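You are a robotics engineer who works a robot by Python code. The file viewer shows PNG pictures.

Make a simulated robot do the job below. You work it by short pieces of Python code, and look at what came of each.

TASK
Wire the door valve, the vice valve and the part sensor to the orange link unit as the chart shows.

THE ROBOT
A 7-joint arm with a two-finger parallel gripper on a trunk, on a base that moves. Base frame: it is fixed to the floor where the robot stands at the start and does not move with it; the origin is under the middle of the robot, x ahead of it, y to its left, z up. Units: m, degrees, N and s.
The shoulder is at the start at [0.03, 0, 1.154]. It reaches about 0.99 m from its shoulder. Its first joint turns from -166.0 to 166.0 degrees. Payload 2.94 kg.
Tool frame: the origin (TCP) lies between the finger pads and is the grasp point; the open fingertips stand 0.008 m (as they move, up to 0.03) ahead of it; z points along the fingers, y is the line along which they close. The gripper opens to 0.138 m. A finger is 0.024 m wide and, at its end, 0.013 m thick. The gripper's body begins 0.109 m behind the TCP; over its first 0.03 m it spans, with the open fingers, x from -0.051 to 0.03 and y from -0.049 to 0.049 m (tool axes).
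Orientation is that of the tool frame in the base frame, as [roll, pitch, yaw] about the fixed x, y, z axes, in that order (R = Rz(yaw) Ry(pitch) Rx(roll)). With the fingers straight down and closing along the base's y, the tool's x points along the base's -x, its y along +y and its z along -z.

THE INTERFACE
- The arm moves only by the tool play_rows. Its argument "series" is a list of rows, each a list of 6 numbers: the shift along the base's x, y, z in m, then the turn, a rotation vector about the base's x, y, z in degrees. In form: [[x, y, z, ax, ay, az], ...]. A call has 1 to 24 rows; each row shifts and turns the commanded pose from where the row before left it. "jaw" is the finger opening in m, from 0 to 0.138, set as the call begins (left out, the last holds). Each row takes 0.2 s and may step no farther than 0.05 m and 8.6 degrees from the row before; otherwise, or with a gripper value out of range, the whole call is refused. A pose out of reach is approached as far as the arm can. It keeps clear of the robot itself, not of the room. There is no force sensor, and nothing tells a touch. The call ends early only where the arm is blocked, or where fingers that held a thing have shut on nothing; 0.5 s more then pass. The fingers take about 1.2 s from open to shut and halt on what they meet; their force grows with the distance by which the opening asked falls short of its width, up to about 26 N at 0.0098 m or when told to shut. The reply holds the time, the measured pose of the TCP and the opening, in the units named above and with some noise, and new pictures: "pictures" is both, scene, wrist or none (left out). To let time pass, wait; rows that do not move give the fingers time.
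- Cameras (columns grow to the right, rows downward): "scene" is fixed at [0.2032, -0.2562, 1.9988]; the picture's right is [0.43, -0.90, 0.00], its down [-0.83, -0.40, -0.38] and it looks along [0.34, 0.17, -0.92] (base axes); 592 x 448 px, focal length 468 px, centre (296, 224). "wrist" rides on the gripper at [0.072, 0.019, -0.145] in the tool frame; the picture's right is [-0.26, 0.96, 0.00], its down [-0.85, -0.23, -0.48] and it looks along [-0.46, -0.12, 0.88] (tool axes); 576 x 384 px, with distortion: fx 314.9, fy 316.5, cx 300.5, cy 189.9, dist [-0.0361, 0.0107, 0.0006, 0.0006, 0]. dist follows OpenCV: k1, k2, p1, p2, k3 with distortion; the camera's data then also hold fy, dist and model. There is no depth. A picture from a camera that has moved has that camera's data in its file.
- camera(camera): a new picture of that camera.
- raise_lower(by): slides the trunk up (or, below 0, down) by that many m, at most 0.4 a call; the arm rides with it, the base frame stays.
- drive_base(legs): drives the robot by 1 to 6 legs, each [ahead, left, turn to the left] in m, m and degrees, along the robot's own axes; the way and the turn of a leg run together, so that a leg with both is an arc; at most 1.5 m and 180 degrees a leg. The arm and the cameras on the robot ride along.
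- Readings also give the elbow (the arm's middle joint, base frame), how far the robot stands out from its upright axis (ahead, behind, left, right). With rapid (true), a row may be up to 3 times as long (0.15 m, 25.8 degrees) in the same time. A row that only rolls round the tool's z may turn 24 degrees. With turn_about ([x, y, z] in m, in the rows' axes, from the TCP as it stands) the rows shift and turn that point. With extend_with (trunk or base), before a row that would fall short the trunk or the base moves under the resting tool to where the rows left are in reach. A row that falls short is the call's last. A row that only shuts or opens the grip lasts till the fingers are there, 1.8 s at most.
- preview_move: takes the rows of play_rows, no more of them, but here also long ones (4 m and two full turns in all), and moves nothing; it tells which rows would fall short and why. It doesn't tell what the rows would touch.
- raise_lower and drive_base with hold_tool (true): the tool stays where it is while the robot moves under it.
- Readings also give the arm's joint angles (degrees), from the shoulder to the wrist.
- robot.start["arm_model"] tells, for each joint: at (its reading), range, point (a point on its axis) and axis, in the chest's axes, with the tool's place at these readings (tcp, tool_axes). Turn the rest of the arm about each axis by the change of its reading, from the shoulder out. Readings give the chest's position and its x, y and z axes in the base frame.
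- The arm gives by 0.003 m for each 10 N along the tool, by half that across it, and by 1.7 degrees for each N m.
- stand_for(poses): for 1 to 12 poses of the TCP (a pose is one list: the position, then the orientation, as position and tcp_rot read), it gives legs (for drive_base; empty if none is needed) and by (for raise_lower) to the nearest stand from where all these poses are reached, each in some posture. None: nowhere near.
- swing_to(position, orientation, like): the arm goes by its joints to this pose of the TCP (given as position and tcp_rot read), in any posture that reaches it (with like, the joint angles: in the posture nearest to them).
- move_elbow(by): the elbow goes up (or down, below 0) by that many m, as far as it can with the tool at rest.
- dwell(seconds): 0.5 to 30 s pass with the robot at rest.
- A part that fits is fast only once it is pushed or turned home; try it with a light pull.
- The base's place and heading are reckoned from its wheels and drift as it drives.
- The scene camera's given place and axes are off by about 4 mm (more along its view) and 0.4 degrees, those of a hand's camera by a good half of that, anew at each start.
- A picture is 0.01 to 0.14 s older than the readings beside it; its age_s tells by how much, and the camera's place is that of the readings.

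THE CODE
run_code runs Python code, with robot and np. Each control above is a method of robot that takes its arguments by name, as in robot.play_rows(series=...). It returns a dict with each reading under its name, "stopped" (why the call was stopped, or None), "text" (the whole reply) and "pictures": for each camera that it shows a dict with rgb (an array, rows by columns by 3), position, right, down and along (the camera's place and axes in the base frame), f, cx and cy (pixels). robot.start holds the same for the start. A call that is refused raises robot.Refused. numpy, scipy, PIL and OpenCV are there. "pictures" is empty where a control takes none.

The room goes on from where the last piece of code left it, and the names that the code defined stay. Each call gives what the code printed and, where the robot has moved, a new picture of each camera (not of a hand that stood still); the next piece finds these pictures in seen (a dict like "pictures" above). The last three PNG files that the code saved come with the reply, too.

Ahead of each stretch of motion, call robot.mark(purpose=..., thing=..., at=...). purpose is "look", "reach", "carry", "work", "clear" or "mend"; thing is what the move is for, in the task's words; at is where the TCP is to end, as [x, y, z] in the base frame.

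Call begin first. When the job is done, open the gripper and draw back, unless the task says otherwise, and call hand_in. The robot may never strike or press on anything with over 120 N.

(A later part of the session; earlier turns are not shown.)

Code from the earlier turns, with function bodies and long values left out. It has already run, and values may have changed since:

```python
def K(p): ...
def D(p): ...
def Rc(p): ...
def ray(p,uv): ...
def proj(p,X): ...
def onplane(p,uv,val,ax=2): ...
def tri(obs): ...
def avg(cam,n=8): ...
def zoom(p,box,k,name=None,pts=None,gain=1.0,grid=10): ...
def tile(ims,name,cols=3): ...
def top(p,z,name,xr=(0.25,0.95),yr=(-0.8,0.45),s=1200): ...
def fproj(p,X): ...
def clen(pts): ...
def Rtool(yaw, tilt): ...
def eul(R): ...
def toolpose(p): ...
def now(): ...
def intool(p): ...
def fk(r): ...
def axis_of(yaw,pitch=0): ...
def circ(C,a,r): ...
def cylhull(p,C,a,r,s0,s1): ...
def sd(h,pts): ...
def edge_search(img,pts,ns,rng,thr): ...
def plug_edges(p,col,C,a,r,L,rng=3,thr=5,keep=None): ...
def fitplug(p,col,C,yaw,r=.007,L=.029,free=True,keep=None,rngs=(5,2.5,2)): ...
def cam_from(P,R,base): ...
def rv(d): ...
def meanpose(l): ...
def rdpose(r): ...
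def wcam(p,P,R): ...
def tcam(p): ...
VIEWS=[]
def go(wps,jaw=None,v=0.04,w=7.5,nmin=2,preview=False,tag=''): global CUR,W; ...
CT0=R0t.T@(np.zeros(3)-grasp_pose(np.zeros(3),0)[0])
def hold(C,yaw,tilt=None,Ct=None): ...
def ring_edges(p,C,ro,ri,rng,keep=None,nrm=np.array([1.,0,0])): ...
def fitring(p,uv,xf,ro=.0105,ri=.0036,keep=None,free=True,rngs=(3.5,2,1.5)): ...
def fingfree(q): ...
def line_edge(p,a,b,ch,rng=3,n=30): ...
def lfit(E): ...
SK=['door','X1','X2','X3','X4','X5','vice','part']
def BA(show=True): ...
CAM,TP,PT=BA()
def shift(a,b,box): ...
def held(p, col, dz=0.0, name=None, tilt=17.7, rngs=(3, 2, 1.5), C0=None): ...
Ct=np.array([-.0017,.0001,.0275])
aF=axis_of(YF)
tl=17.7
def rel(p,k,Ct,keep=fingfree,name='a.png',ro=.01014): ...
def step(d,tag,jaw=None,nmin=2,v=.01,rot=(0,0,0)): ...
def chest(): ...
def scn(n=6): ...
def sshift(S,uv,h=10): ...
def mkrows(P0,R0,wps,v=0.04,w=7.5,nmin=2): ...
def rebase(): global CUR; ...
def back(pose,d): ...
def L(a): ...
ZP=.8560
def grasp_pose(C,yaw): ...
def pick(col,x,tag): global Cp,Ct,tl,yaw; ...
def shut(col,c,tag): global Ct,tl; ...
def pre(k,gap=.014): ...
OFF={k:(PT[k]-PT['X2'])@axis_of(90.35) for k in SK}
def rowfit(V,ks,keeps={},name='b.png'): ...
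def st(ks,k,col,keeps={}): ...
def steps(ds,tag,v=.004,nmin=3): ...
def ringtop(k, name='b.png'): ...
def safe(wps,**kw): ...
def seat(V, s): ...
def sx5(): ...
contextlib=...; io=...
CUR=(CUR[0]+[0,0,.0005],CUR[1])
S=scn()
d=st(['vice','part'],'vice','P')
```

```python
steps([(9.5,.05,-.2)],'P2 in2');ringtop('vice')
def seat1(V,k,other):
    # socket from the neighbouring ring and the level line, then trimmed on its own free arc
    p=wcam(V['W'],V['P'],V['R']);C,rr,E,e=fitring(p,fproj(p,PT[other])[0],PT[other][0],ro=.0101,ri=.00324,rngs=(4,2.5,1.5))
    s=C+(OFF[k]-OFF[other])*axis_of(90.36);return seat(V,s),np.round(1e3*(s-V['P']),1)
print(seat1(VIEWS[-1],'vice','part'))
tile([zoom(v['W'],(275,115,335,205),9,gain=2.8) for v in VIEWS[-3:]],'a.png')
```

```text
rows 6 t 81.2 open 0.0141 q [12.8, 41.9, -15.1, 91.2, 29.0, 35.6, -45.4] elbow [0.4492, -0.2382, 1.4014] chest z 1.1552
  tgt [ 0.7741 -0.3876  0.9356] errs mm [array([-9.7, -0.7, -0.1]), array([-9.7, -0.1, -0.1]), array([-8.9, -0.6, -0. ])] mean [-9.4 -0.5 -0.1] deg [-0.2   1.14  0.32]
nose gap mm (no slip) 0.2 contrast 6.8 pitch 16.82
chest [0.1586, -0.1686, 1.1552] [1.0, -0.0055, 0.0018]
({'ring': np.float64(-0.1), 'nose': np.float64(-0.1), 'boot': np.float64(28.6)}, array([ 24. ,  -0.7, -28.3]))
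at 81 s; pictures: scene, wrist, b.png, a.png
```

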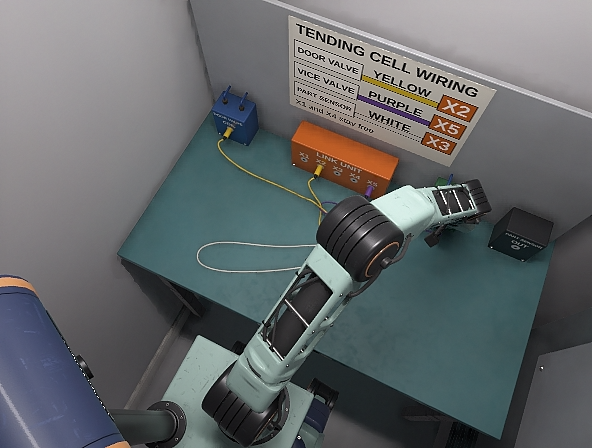

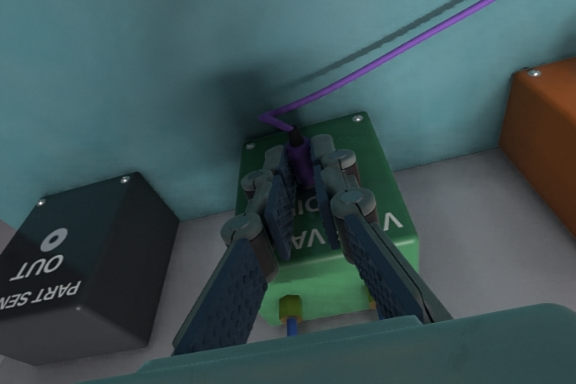

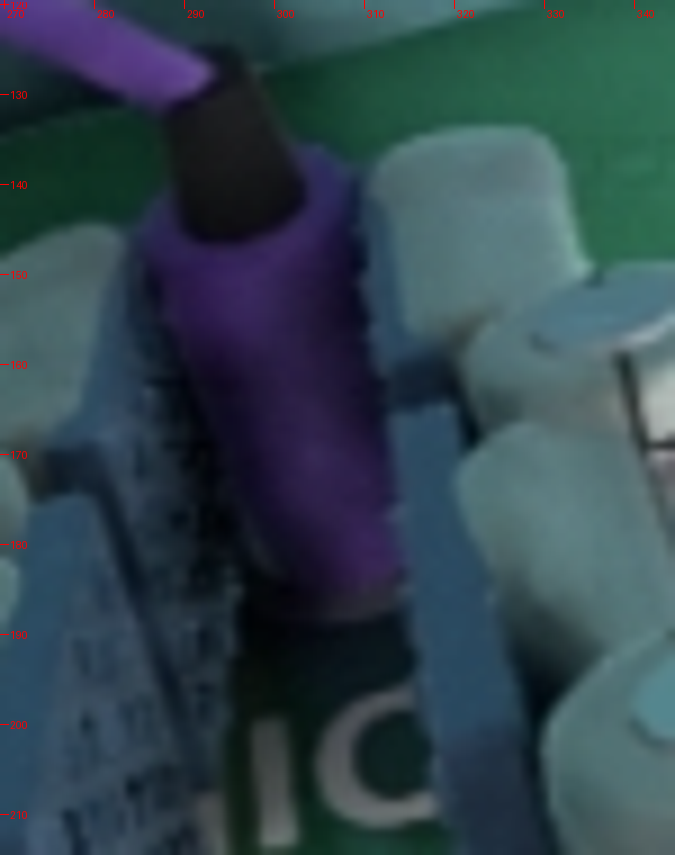

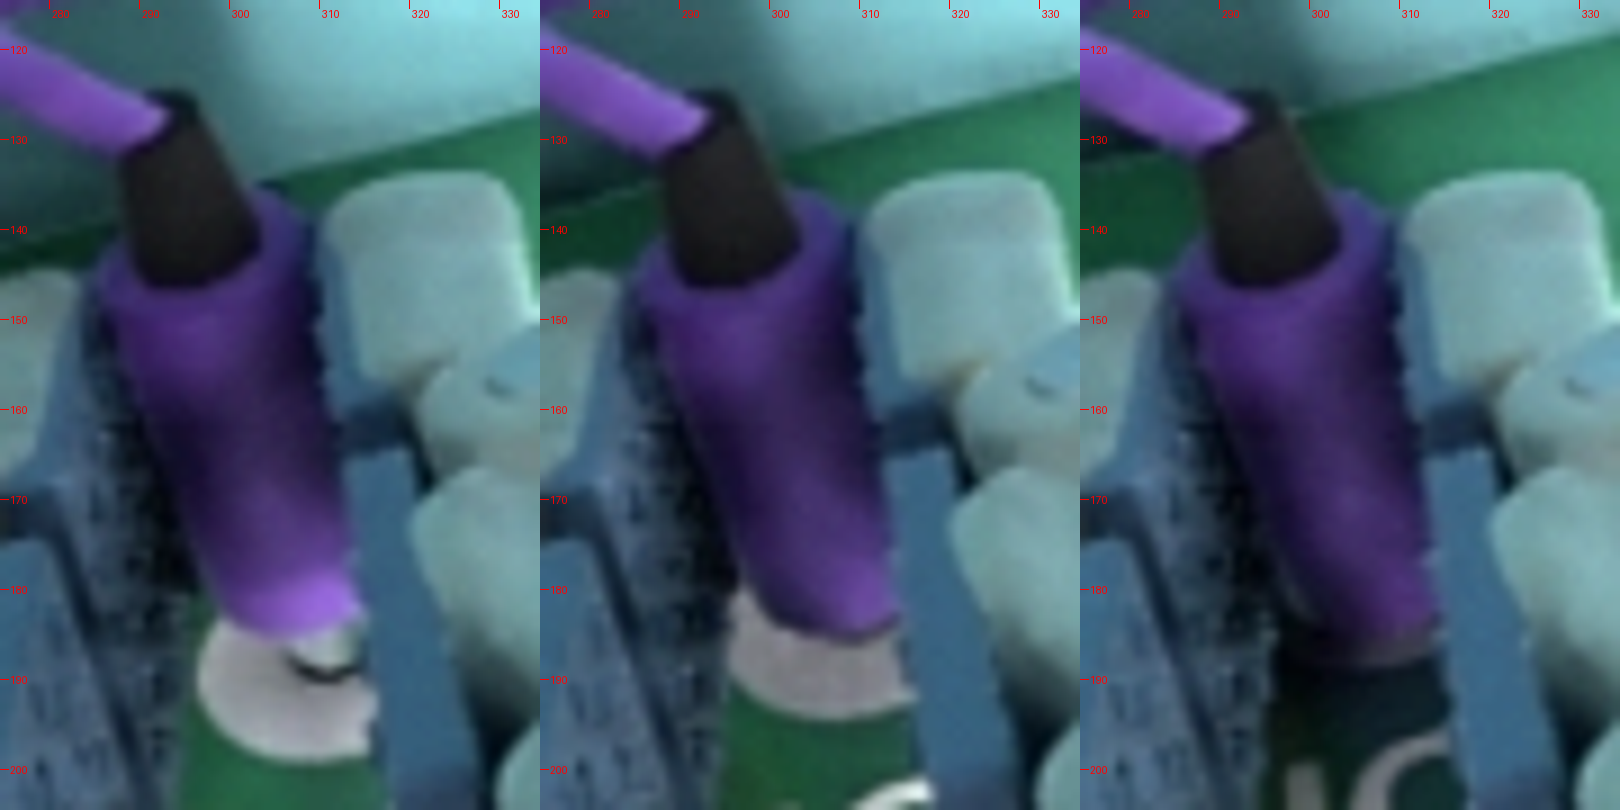

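```python
robot.mark(purpose="work",thing="light pull on the purple plug in the vice valve",at=L(VIEWS[-1]['P']))
steps([(-12.6,-.08,-.3)],'P2 pull',v=.007,nmin=4);q=seat1(VIEWS[-1],'vice','part');print(q,eul(VIEWS[-1]['R']));chest()
if q[0]['boot']-q[0]['ring']<29.7 and eul(VIEWS[-1]['R'])[1]>18.05:
    robot.mark(purpose="clear",thing="purple plug in the vice valve",at=L(back((VIEWS[-1]['P'],VIEWS[-1]['R']),.05)[0]))
    step((1.5,0,0),'P2 open',jaw=.028,nmin=2);print(seat1(VIEWS[-1],'vice','part'))
tile([zoom(v['W'],(275,115,335,205),9,gain=2.8) for v in VIEWS[-3:]],'a.png')
```

```text
rows 4 t 82.2 open 0.0141 q [13.6, 40.7, -14.0, 93.4, 30.0, 33.1, -47.1] elbow [0.4441, -0.2371, 1.4062] chest z 1.1549
  tgt [ 0.7615 -0.3877  0.9353] errs mm [array([ 3.9, -1.2, -0.7]), array([ 3. , -0. , -0.2]), array([3. , 0.5, 0. ])] mean [ 3.3 -0.2 -0.3] deg [-0.48 -0.22  0.32]
({'ring': np.float64(-0.1), 'nose': np.float64(0.1), 'boot': np.float64(29.2)}, array([ 23.9,   0.5, -26.6])) [-179.4903   18.1739 -179.5199]
chest [0.1604, -0.1684, 1.1549] [1.0, -0.0051, -0.0004]
rows 2 t 83.4 open 0.0284 q [13.6, 40.7, -13.9, 93.3, 29.9, 33.2, -47.0] elbow [0.4425, -0.24, 1.4062] chest z 1.1549
  tgt [ 0.763  -0.3877  0.9353] errs mm [array([ 1.7, -1.2,  1.3]), array([ 0.6, -0.4,  0.5]), array([1.6, 1.3, 0.6])] mean [ 1.3 -0.1  0.8] deg [-0.41 -0.25  0.37]
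({'ring': np.float64(-0.1), 'nose': np.float64(0.2), 'boot': np.float64(29.0)}, array([ 24.4,   0.6, -28.1]))
at 83 s; pictures: scene, wrist, a.png
```

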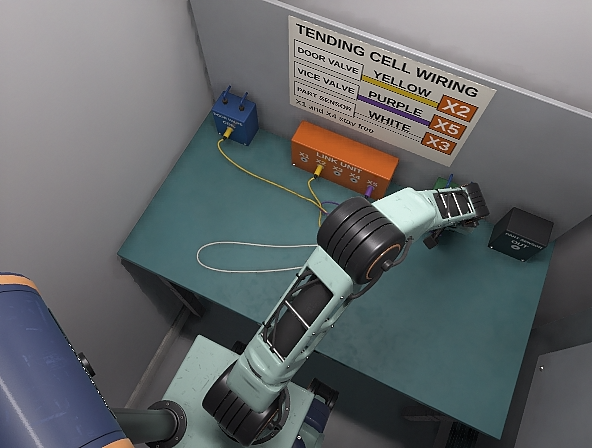

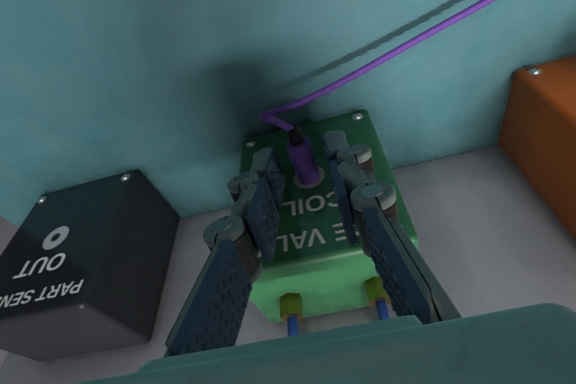

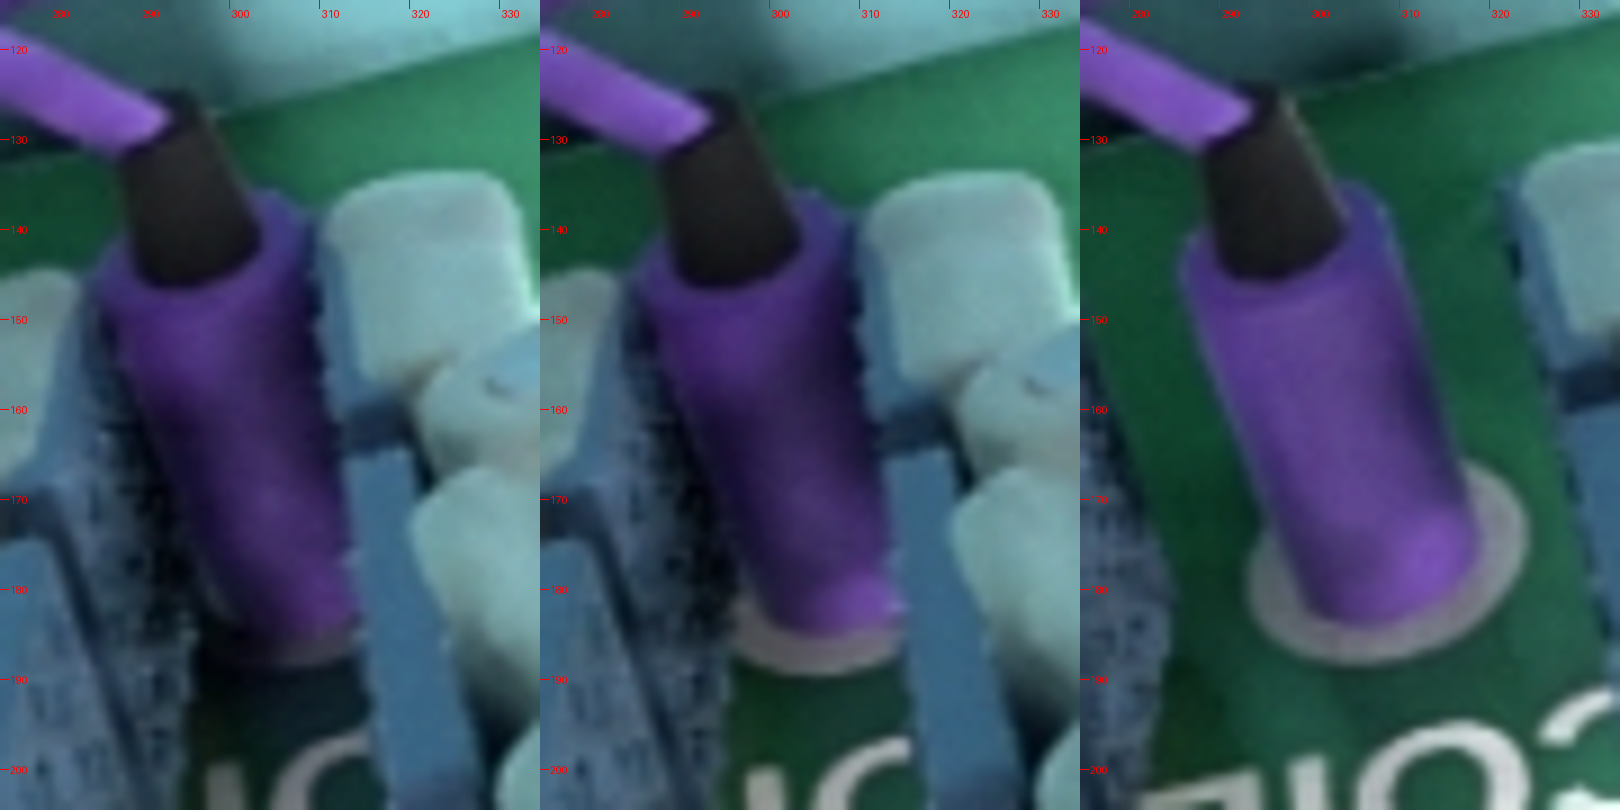

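```python
rebase();Cp=np.array([.6235,-.2658,ZP]);yaw=-67;G=grasp_pose(Cp,yaw)
wps=[back(CUR,.045),hold((.68,-.31,.95),-36),back(G,.05)]
robot.mark(purpose="reach",thing="white cable's first plug",at=L(G[0]))
safe(wps,tag='W1 above')
x,E,e=fitplug(W,'W',Cp,yaw);print(x,e)
zoom(W,(220,90,370,210),7,'a.png',pts=E,gain=1.2)
S=scn();top(S,.851,'c.png')
```

```text
14 every row is in reach
rows 14 t 86.6 open 0.0284 q [-46.3, 36.6, -54.1, 124.5, 28.3, 26.9, 42.4] elbow [0.3701, -0.0239, 1.428] chest z 1.1527
  tgt [ 0.6134 -0.2421  0.93  ] errs mm [array([-0.5, -0.2, -2.3]), array([-0.8,  0.5, -1.7]), array([ 0.4,  1.9, -3. ])] mean [-0.3  0.8 -2.3] deg [ 0.09 -0.27 -0.22]
[ 623.0532 -264.6314  -67.2493    6.8808   26.9984] 0.05640378390951639
at 87 s; pictures: scene, wrist, a.png, c.png
```

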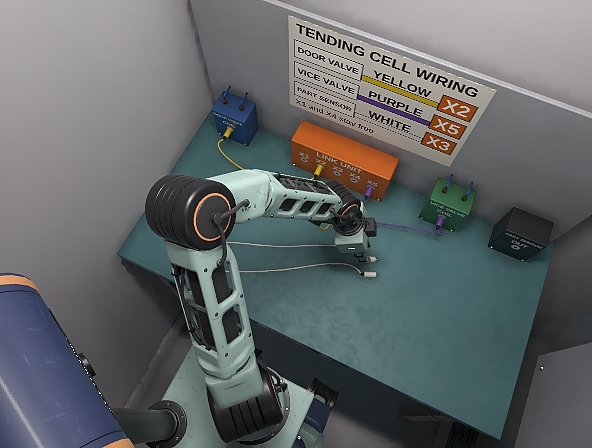

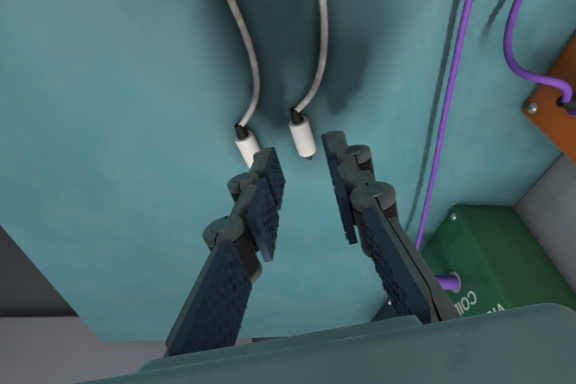

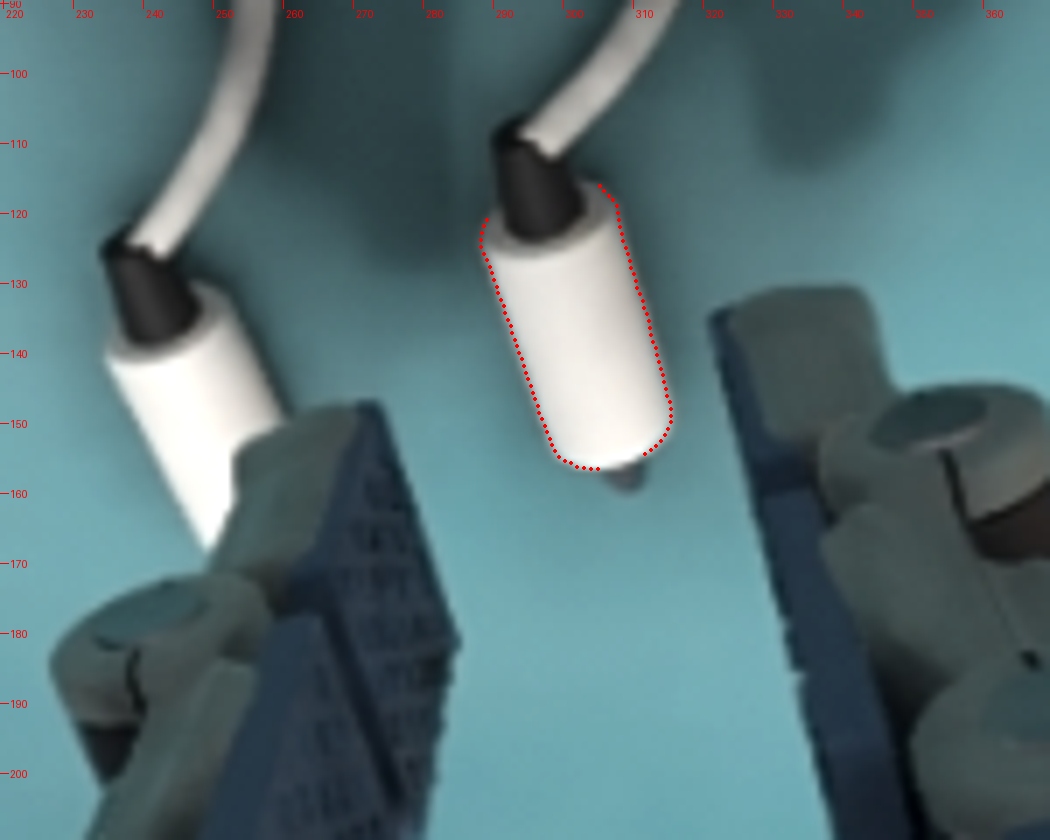

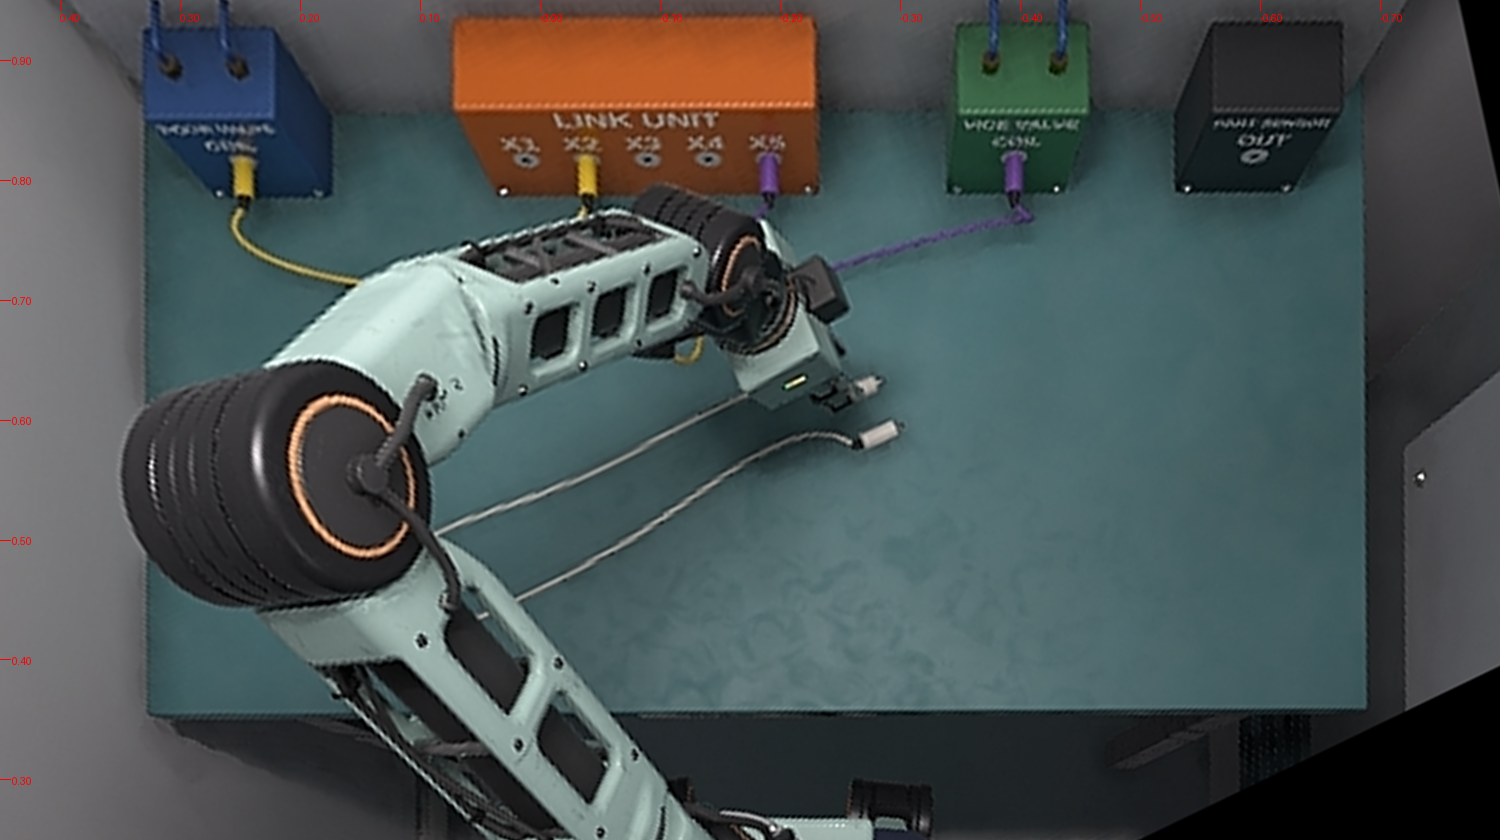

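```python
def pick(col,x,tag):
    global Ct,tl,Cp,yaw,cin
    Cp=np.array([x[0]/1e3,x[1]/1e3,ZP]);yaw=x[2];G=grasp_pose(Cp,yaw)
    go([G],v=.02,tag=tag+' at')
    x,E,e=fitplug(W,col,Cp,yaw);V=VIEWS[-1];cin=c=V['R'].T@(np.array([x[0]/1e3,x[1]/1e3,ZP])-V['P']);print(x,e,'off',1e3*(c-CT0))
    zoom(W,(240,100,370,220),6,'b.png',pts=E,gain=1.3)
    if np.abs(c-CT0).max()>.0022 or (c-CT0)[2]>.0007 or (c-CT0)[0]>.0013 or abs(x[2]-yaw)>4: print('NOT CLOSED');return
    shut(col,c,tag)
rebase();CUR=(CUR[0]+[0,0,.0009],CUR[1]);pick('W',x,'W1')
```

```text
rows 6 t 88.3 open 0.0284 q [-37.2, 41.1, -45.3, 123.4, 32.7, 20.9, 38.4] elbow [0.4069, -0.0333, 1.4114] chest z 1.1527
  tgt [ 0.6191 -0.2552  0.8824] errs mm [array([ 0.6, -1.7,  1.4]), array([ 0.6, -0.8,  0.4]), array([ 0.9,  0.8, -0.3])] mean [ 0.7 -0.6  0.5] deg [ 0.02 -0.09 -0.04]
[ 623.7362 -265.4256  -67.5833    6.9126   26.955 ] 0.09698112626654165 off [-0.0226 -0.1292  0.5078]
rows 1 t 89.0 open 0.0143 q [-37.2, 41.1, -45.3, 123.4, 32.7, 20.9, 38.4] elbow [0.4069, -0.0333, 1.4114] chest z 1.1527
  tgt [ 0.6191 -0.2552  0.8824] errs mm [array([ 0.6, -1.7,  1.3]), array([ 0.5, -0.8,  0.3]), array([ 0.9,  0.7, -0.3])] mean [ 0.7 -0.6  0.4] deg [ 0.03 -0.09 -0.03]
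held [10.6388  0.3742 -0.3022  7.0497 27.1   ] z -26.869779639270398 58 0.152
Ct [-0.0018  0.0004  0.0288] tilt 18.01019733163949
at 89 s; pictures: scene, wrist, b.png, a.png
```

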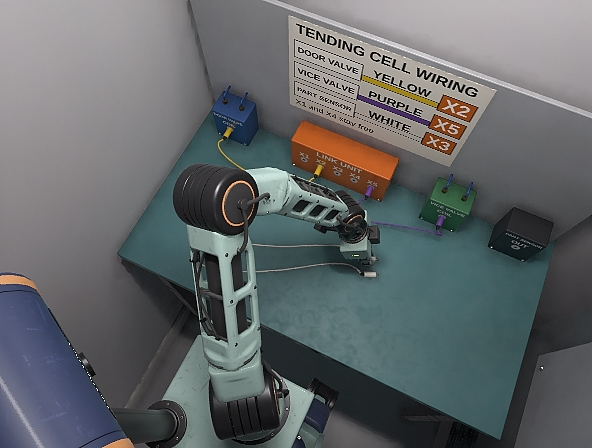

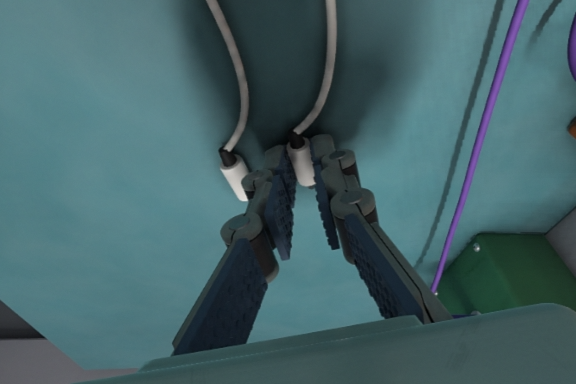

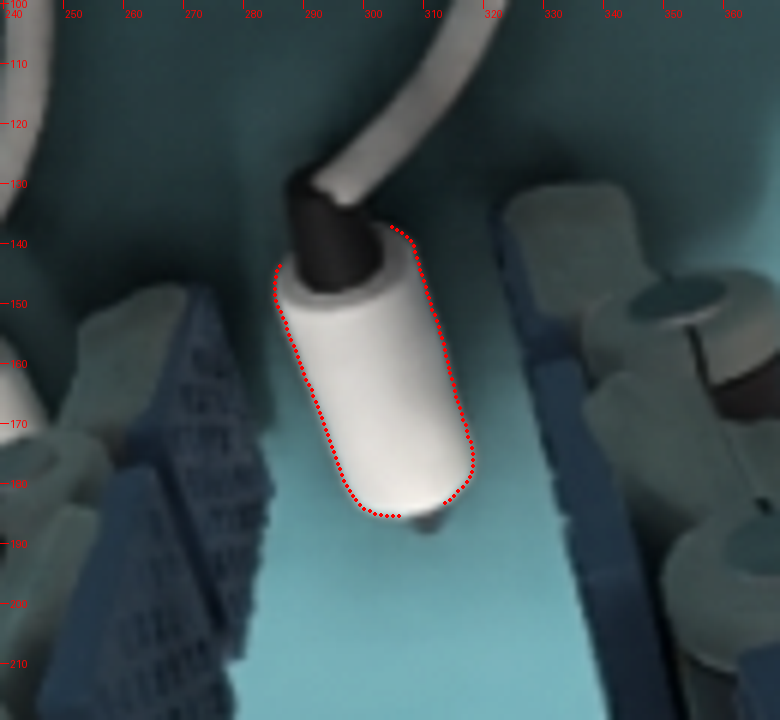

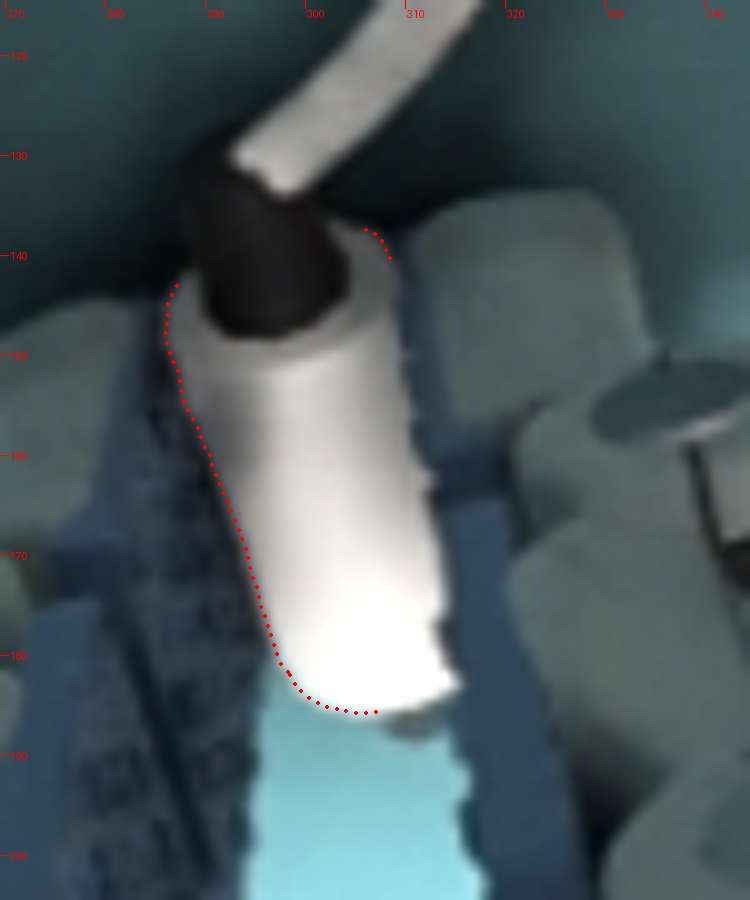

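```python
Ct[1]=.0003;rebase()
wps=[hold((.625,-.255,.91),-62),hold((.675,-.17,.965),-30),hold((.735,-.100,.935),-2),pre('X3')]
robot.mark(purpose="carry",thing="white cable's plug to link unit X3",at=L(wps[-1][0]))
safe(wps,tag='W1 pre')
for k in SK: print(k,fproj(W,PT[k]))
zoom(W,(0,0,576,384),3,'a.png',grid=50,gain=1.3)
```

```text
14 every row is in reach
rows 14 t 92.3 open 0.0143 q [-27.1, 34.2, -22.7, 107.8, 23.6, 23.9, -11.3] elbow [0.4002, -0.0757, 1.4367] chest z 1.1544
  tgt [ 0.7409 -0.0982  0.9351] errs mm [array([-1.4, -1.5,  0. ]), array([-1.3, -0.1, -0.4]), array([-0.7, -0.3,  0.8])] mean [-1.1 -0.6  0.2] deg [-0.46  0.1   0.15]
door [[893.3836  73.0397]]
X1 [[462.2744 168.325 ]]
X2 [[388.2114 184.9639]]
X3 [[317.6154 200.792 ]]
X4 [[250.9199 215.7182]]
X5 [[188.4139 229.6884]]
vice [[-25.0309 277.2595]]
part [[-204.2112  318.1907]]
at 92 s; pictures: scene, wrist, a.png
```

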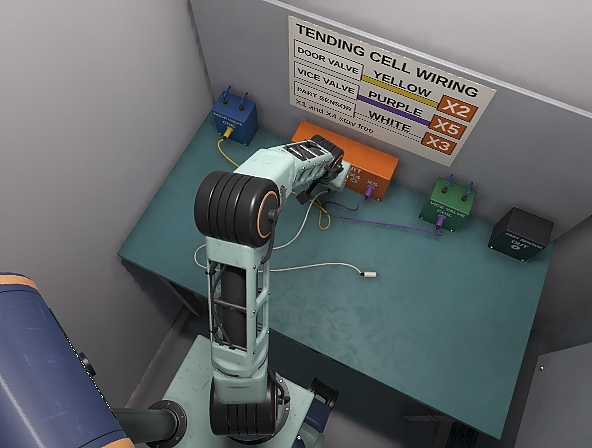

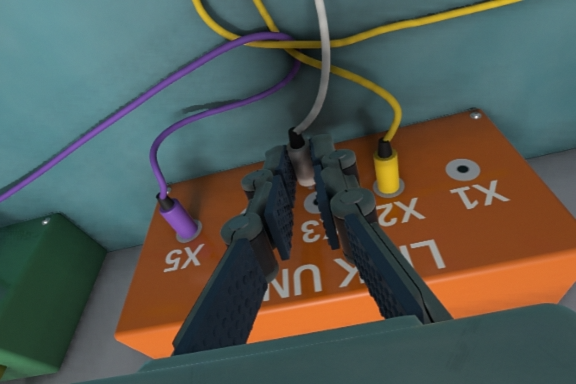

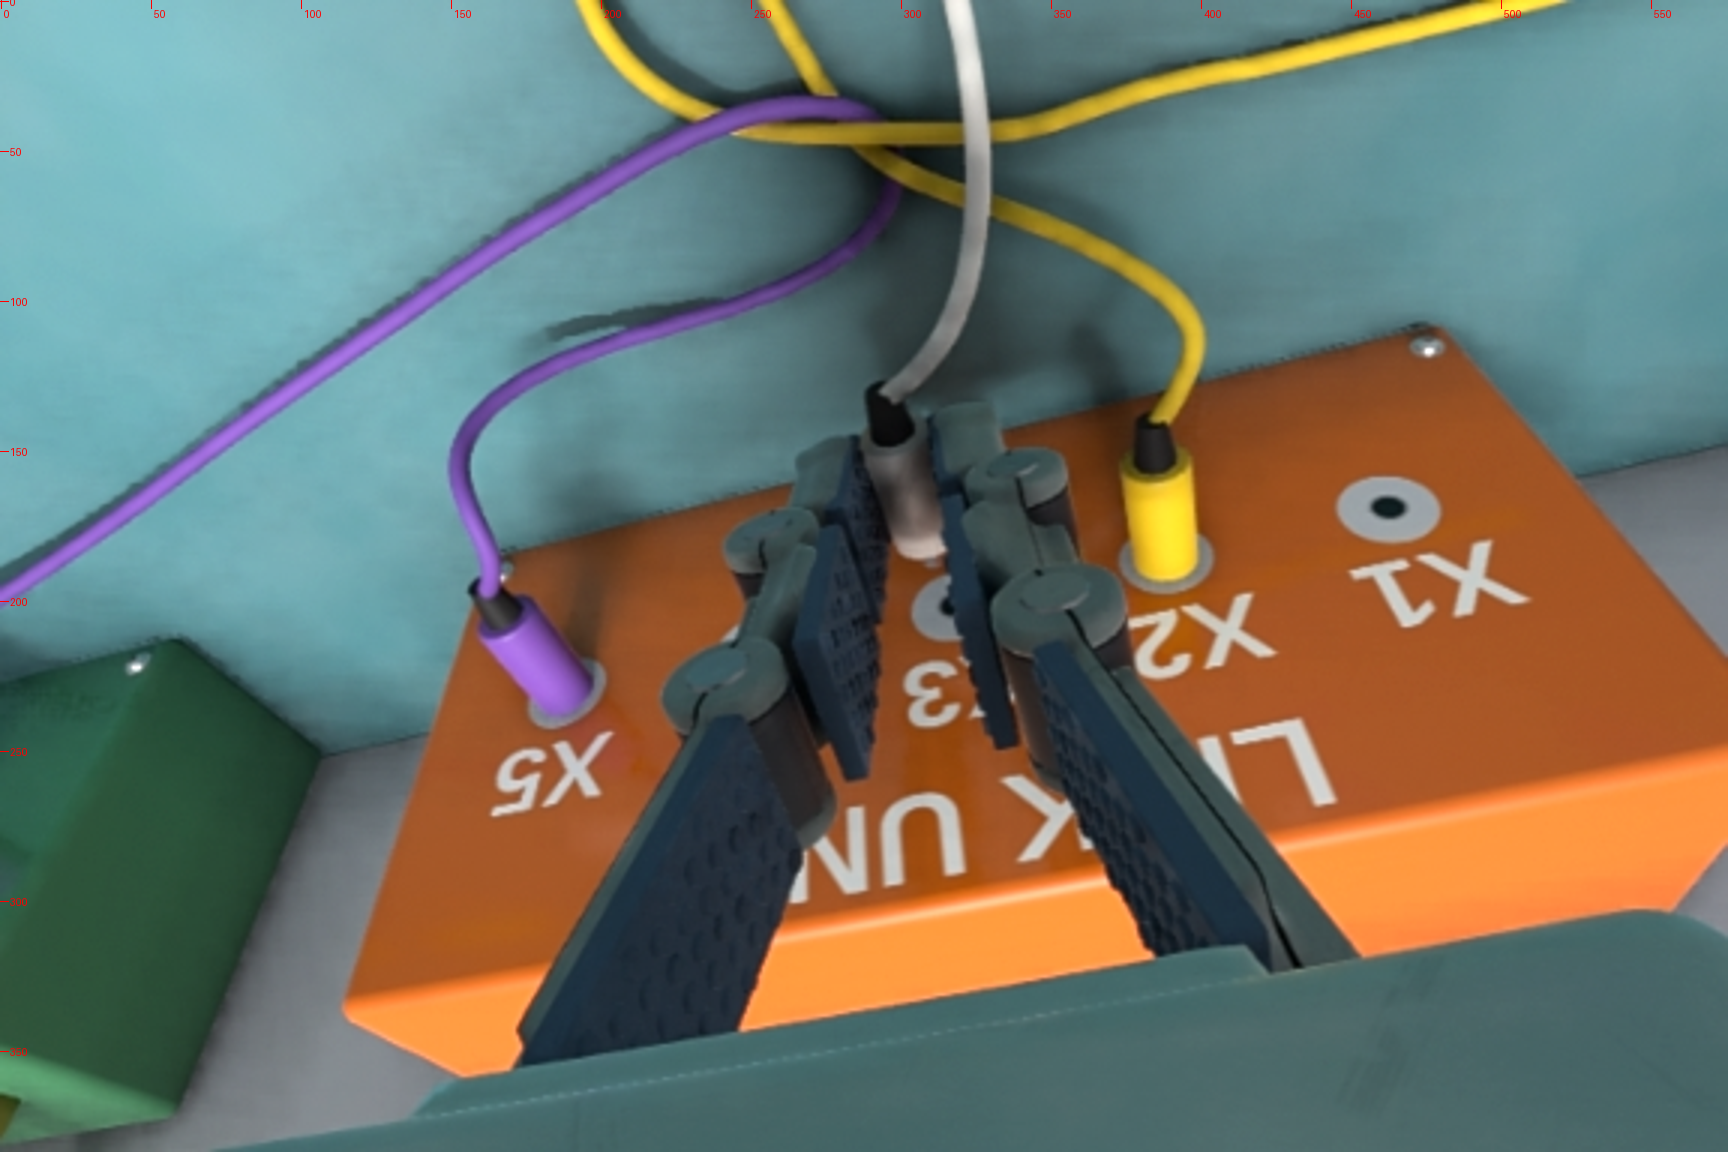

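```python
def plugged(k):
    def keep(q):
        h=cylhull(W,PT[k],aF,.007,-.03,0.0);u=fproj(W,PT[k])[0]
        if np.linalg.norm(q-q.mean(0),axis=1).mean()<7: return np.zeros(len(q),bool)
        return sd(h,q)>3.0
    return keep
def kk(): return {'X2':plugged('X2'),'X5':plugged('X5')}
d=st(['X1','X2','X3','X5'],'X3','W',kk())
if -17<d[0]<-11 and abs(d[1])<2.5 and abs(d[2])<2.5:
    step((-2.4-d[0],.1-.75*d[1],-.1-.75*d[2]),'W1 near',nmin=4);d=st(['X1','X2','X3','X5'],'X3','W',kk())
```

```text
X1 [ 0.7866 -0.0017  0.9087] [10.1146  3.254 ] 90 0.07
   X2 [ 0.7868 -0.0498  0.9088] [10.1   3.24] 39 0.07
   X3 [ 0.7871 -0.0976  0.9088] [10.1   3.24] 38 0.06
   X5 [ 0.7877 -0.1935  0.9089] [10.1   3.24] 38 0.04
   res [-0.2  0.3  0.9 -0.8 -0.9  0.6  0.2 -0.2 -0.  -0.3]
held [10.6973  0.3433 -0.7087  7.0498 27.1   ] z -26.869779639270398 52 0.122
socket [ 0.7876 -0.0977  0.9084] tip-socket [-15.5877  -0.722   -0.075 ] (no slip) [-15.6458  -0.7659  -0.0745] [-179.5206   17.9031 -179.2988]
chest [0.1599, -0.1695, 1.1544] [1.0, -0.0054, 0.0]
rows 4 t 93.3 open 0.0143 q [-26.5, 35.7, -22.7, 105.0, 23.5, 25.4, -11.0] elbow [0.4059, -0.076, 1.4245] chest z 1.1545
  tgt [ 0.7541 -0.0976  0.935 ] errs mm [array([-1.1, -0.6, -1. ]), array([-2.1, -0.3, -0.7]), array([-1.4, -1.3,  1. ])] mean [-1.5 -0.8 -0.2] deg [-0.5   0.17  0.04]
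   X1 [ 0.7866 -0.0014  0.9076] [10.1363  3.2131] 90 0.09
   X2 [ 0.7868 -0.0495  0.9077] [10.1002  3.24  ] 39 0.04
   X3 [ 0.7871 -0.0973  0.9076] [10.1001  3.2399] 24 0.08
   X5 [ 0.7877 -0.1935  0.9078] [10.1001  3.24  ] 29 0.04
   res [-0.   0.4  0.9 -1.2 -1.4  1.1  0.5 -0.3 -0.4 -0.6]
held [10.7121  0.3078 -0.5983  7.0497 27.1   ] z -26.869779639270398 54 0.126
socket [ 0.7873 -0.0974  0.9075] tip-socket [-2.4965 -0.5872  0.3291] (no slip) [-2.5698 -0.5956  0.3294] [-179.4765   17.8325 -179.3985]
chest [0.1598, -0.1694, 1.1545] [1.0, -0.0054, 0.0001]
at 93 s; pictures: scene, wrist, b.png, a.png
```

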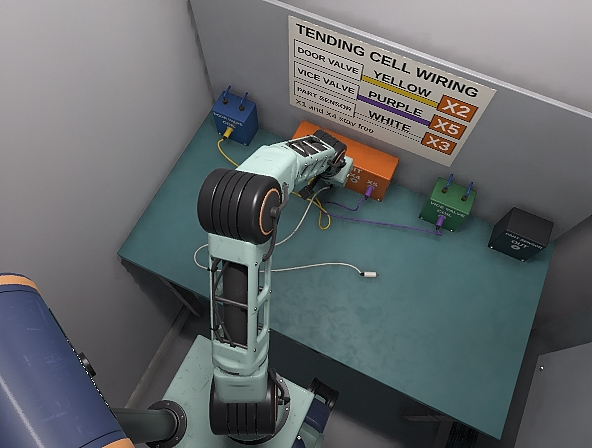

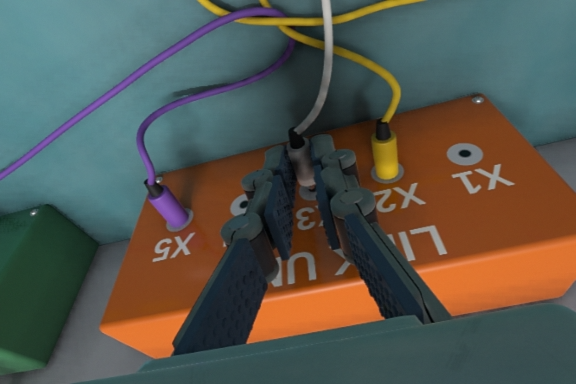

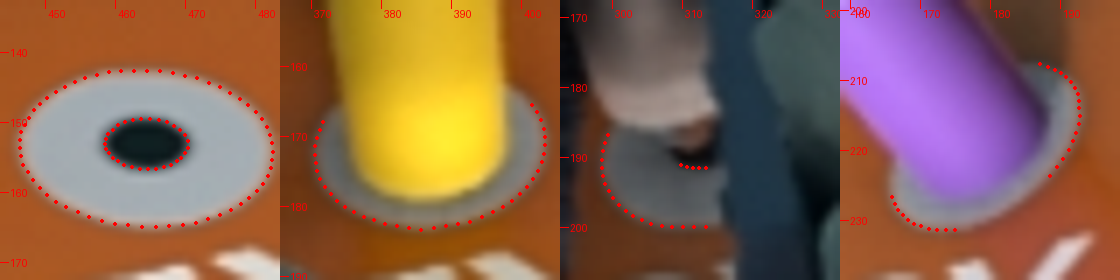

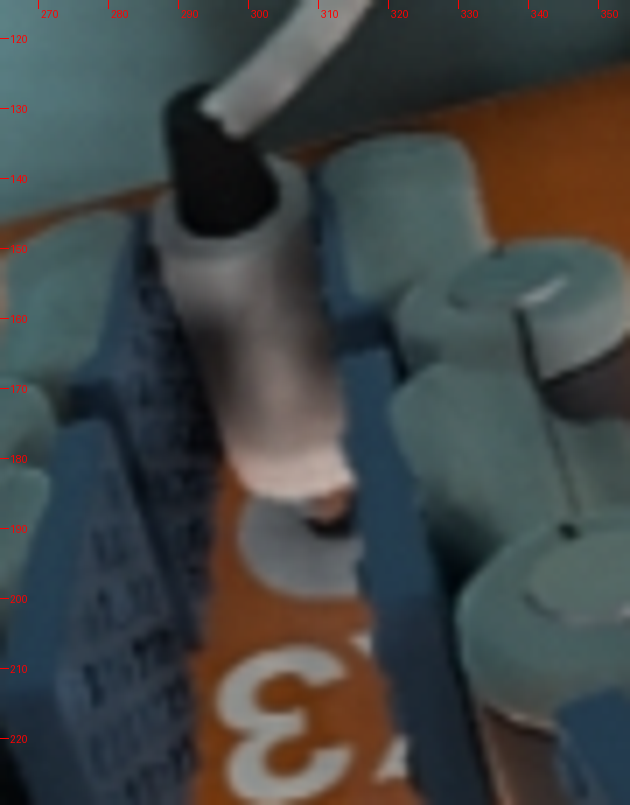

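```python
robot.mark(purpose="work",thing="press the white plug into X3",at=L(VIEWS[-1]['P']+[.0105,0,0]))
steps([(1.6,.6,-.25),(11,.7,.05)],'W1 in1');d=st(['X1','X2','X5'],'X3','W',kk());ringtop('X3')
tile([zoom(v['W'],(275,115,335,205),9,gain=2) for v in VIEWS[-2:]],'a.png',2)
```

```text
rows 6 t 94.6 open 0.0143 q [-26.2, 36.8, -22.7, 102.9, 23.4, 27.2, -10.5] elbow [0.4119, -0.074, 1.4256] chest z 1.1534
  tgt [ 0.7651 -0.0969  0.9351] errs mm [array([-7.6, -2.1,  0.1]), array([-6.3, -0.2,  0.8]), array([-7.1,  0.8, -0.1])] mean [-7.  -0.5  0.2] deg [-0.32  0.79 -0.08]
   X1 [ 0.7866 -0.0015  0.9081] [10.1216  3.2218] 90 0.11
   X2 [ 0.7868 -0.0495  0.9082] [10.1   3.24] 39 0.06
   X5 [ 0.7877 -0.1932  0.9082] [10.0999  3.24  ] 38 0.05
   res [-0.1  0.6  0.2 -0.9 -0.1  0.2  0.2  0.2]
held [10.9539  0.2731 -1.0916  7.0498 27.1   ] z -26.869779639270398 50 0.164
socket [ 0.7875 -0.0975  0.9077] tip-socket [2.7166 0.3648 0.2864] (no slip) [2.4013 0.3899 0.2906] [-179.6706   17.2191 -179.5777]
chest [0.1587, -0.1683, 1.1534] [1.0, -0.0054, 0.0013]
nose gap mm (no slip) 5.2 contrast 25.6 pitch 17.22
chest [0.1587, -0.1683, 1.1534] [1.0, -0.0054, 0.0013]
at 95 s; pictures: scene, wrist, b.png, a.png
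```

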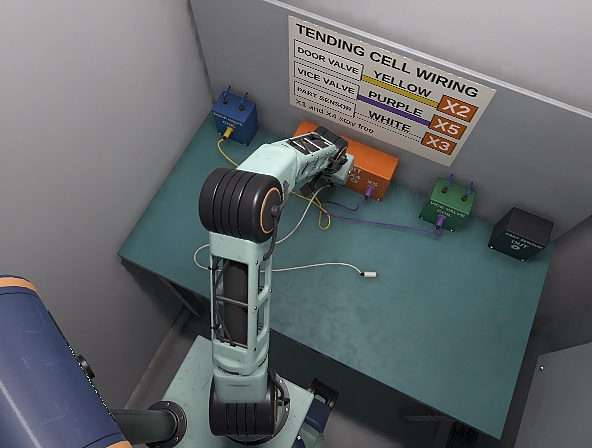

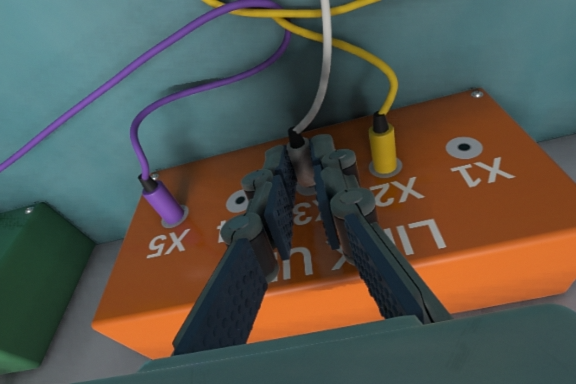

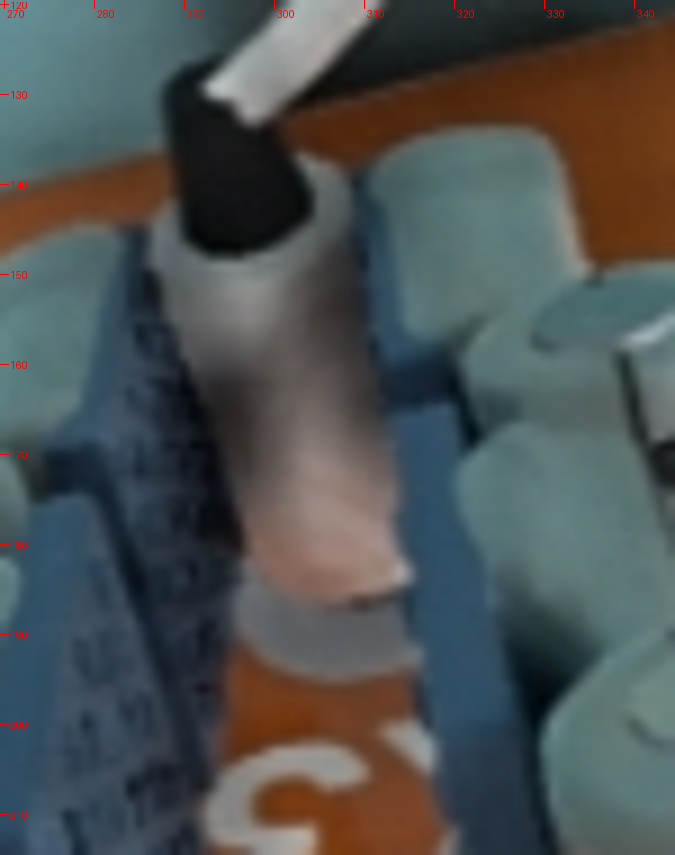

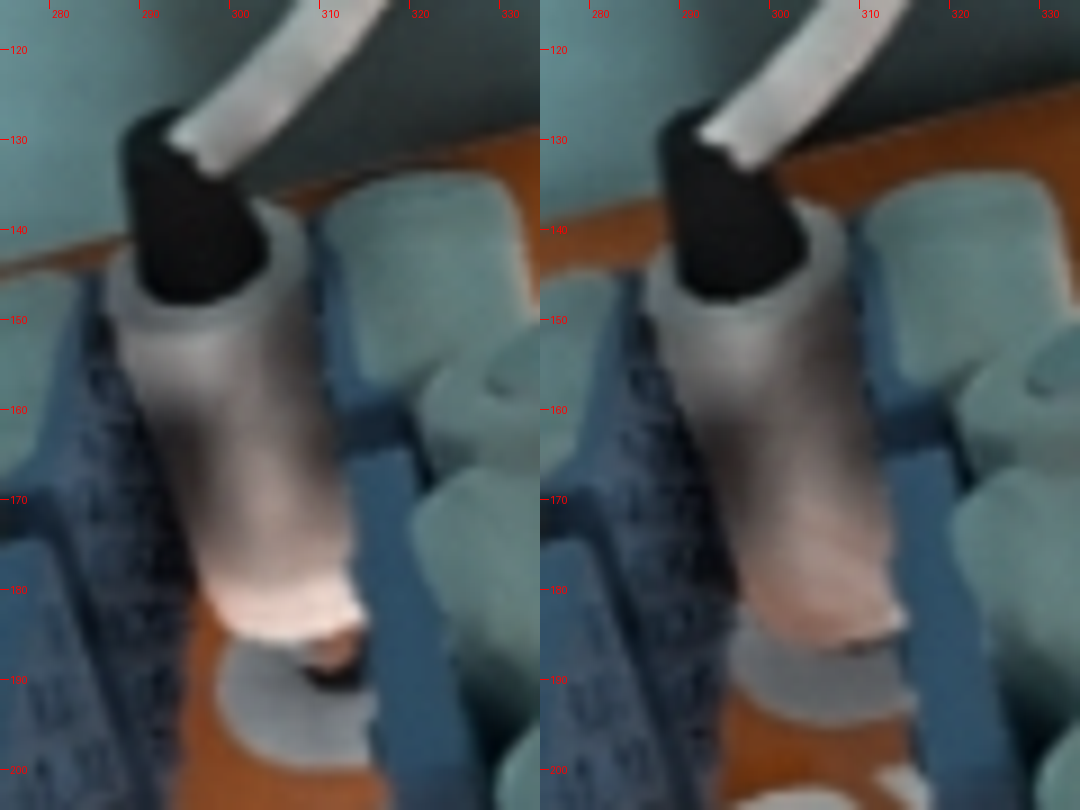

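```python
def sx3():
    with contextlib.redirect_stdout(io.StringIO()): s=rowfit(VIEWS[-1],['X1','X2','X5'],kk(),name=None)('X3')
    q=seat(VIEWS[-1],s);print('W X3',q,1e3*(s-VIEWS[-1]['P']),eul(VIEWS[-1]['R']));chest();return q
steps([(9.6,-.15,.4)],'W1 in2');q=sx3()
tile([zoom(v['W'],(275,115,335,205),9,gain=2) for v in VIEWS[-3:]],'a.png')
```

```text
rows 6 t 96.1 open 0.0143 q [-25.8, 37.9, -22.8, 100.7, 23.1, 29.2, -10.2] elbow [0.4174, -0.075, 1.4188] chest z 1.153
  tgt [ 0.7747 -0.097   0.9355] errs mm [array([-11.3,  -2. ,  -0.1]), array([-10.4,   0.1,   0.2]), array([-12.6,   0.8,  -0.7])] mean [-11.4  -0.4  -0.2] deg [-0.35  1.63 -0.02]
W X3 {'ring': np.float64(0.2), 'nose': np.float64(0.4), 'boot': np.float64(29.1)} [ 23.8223  -0.1728 -27.5126] [-179.6437   16.3769 -179.514 ]
chest [0.1566, -0.168, 1.153] [1.0, -0.0054, 0.0021]
at 96 s; pictures: scene, wrist, a.png
```

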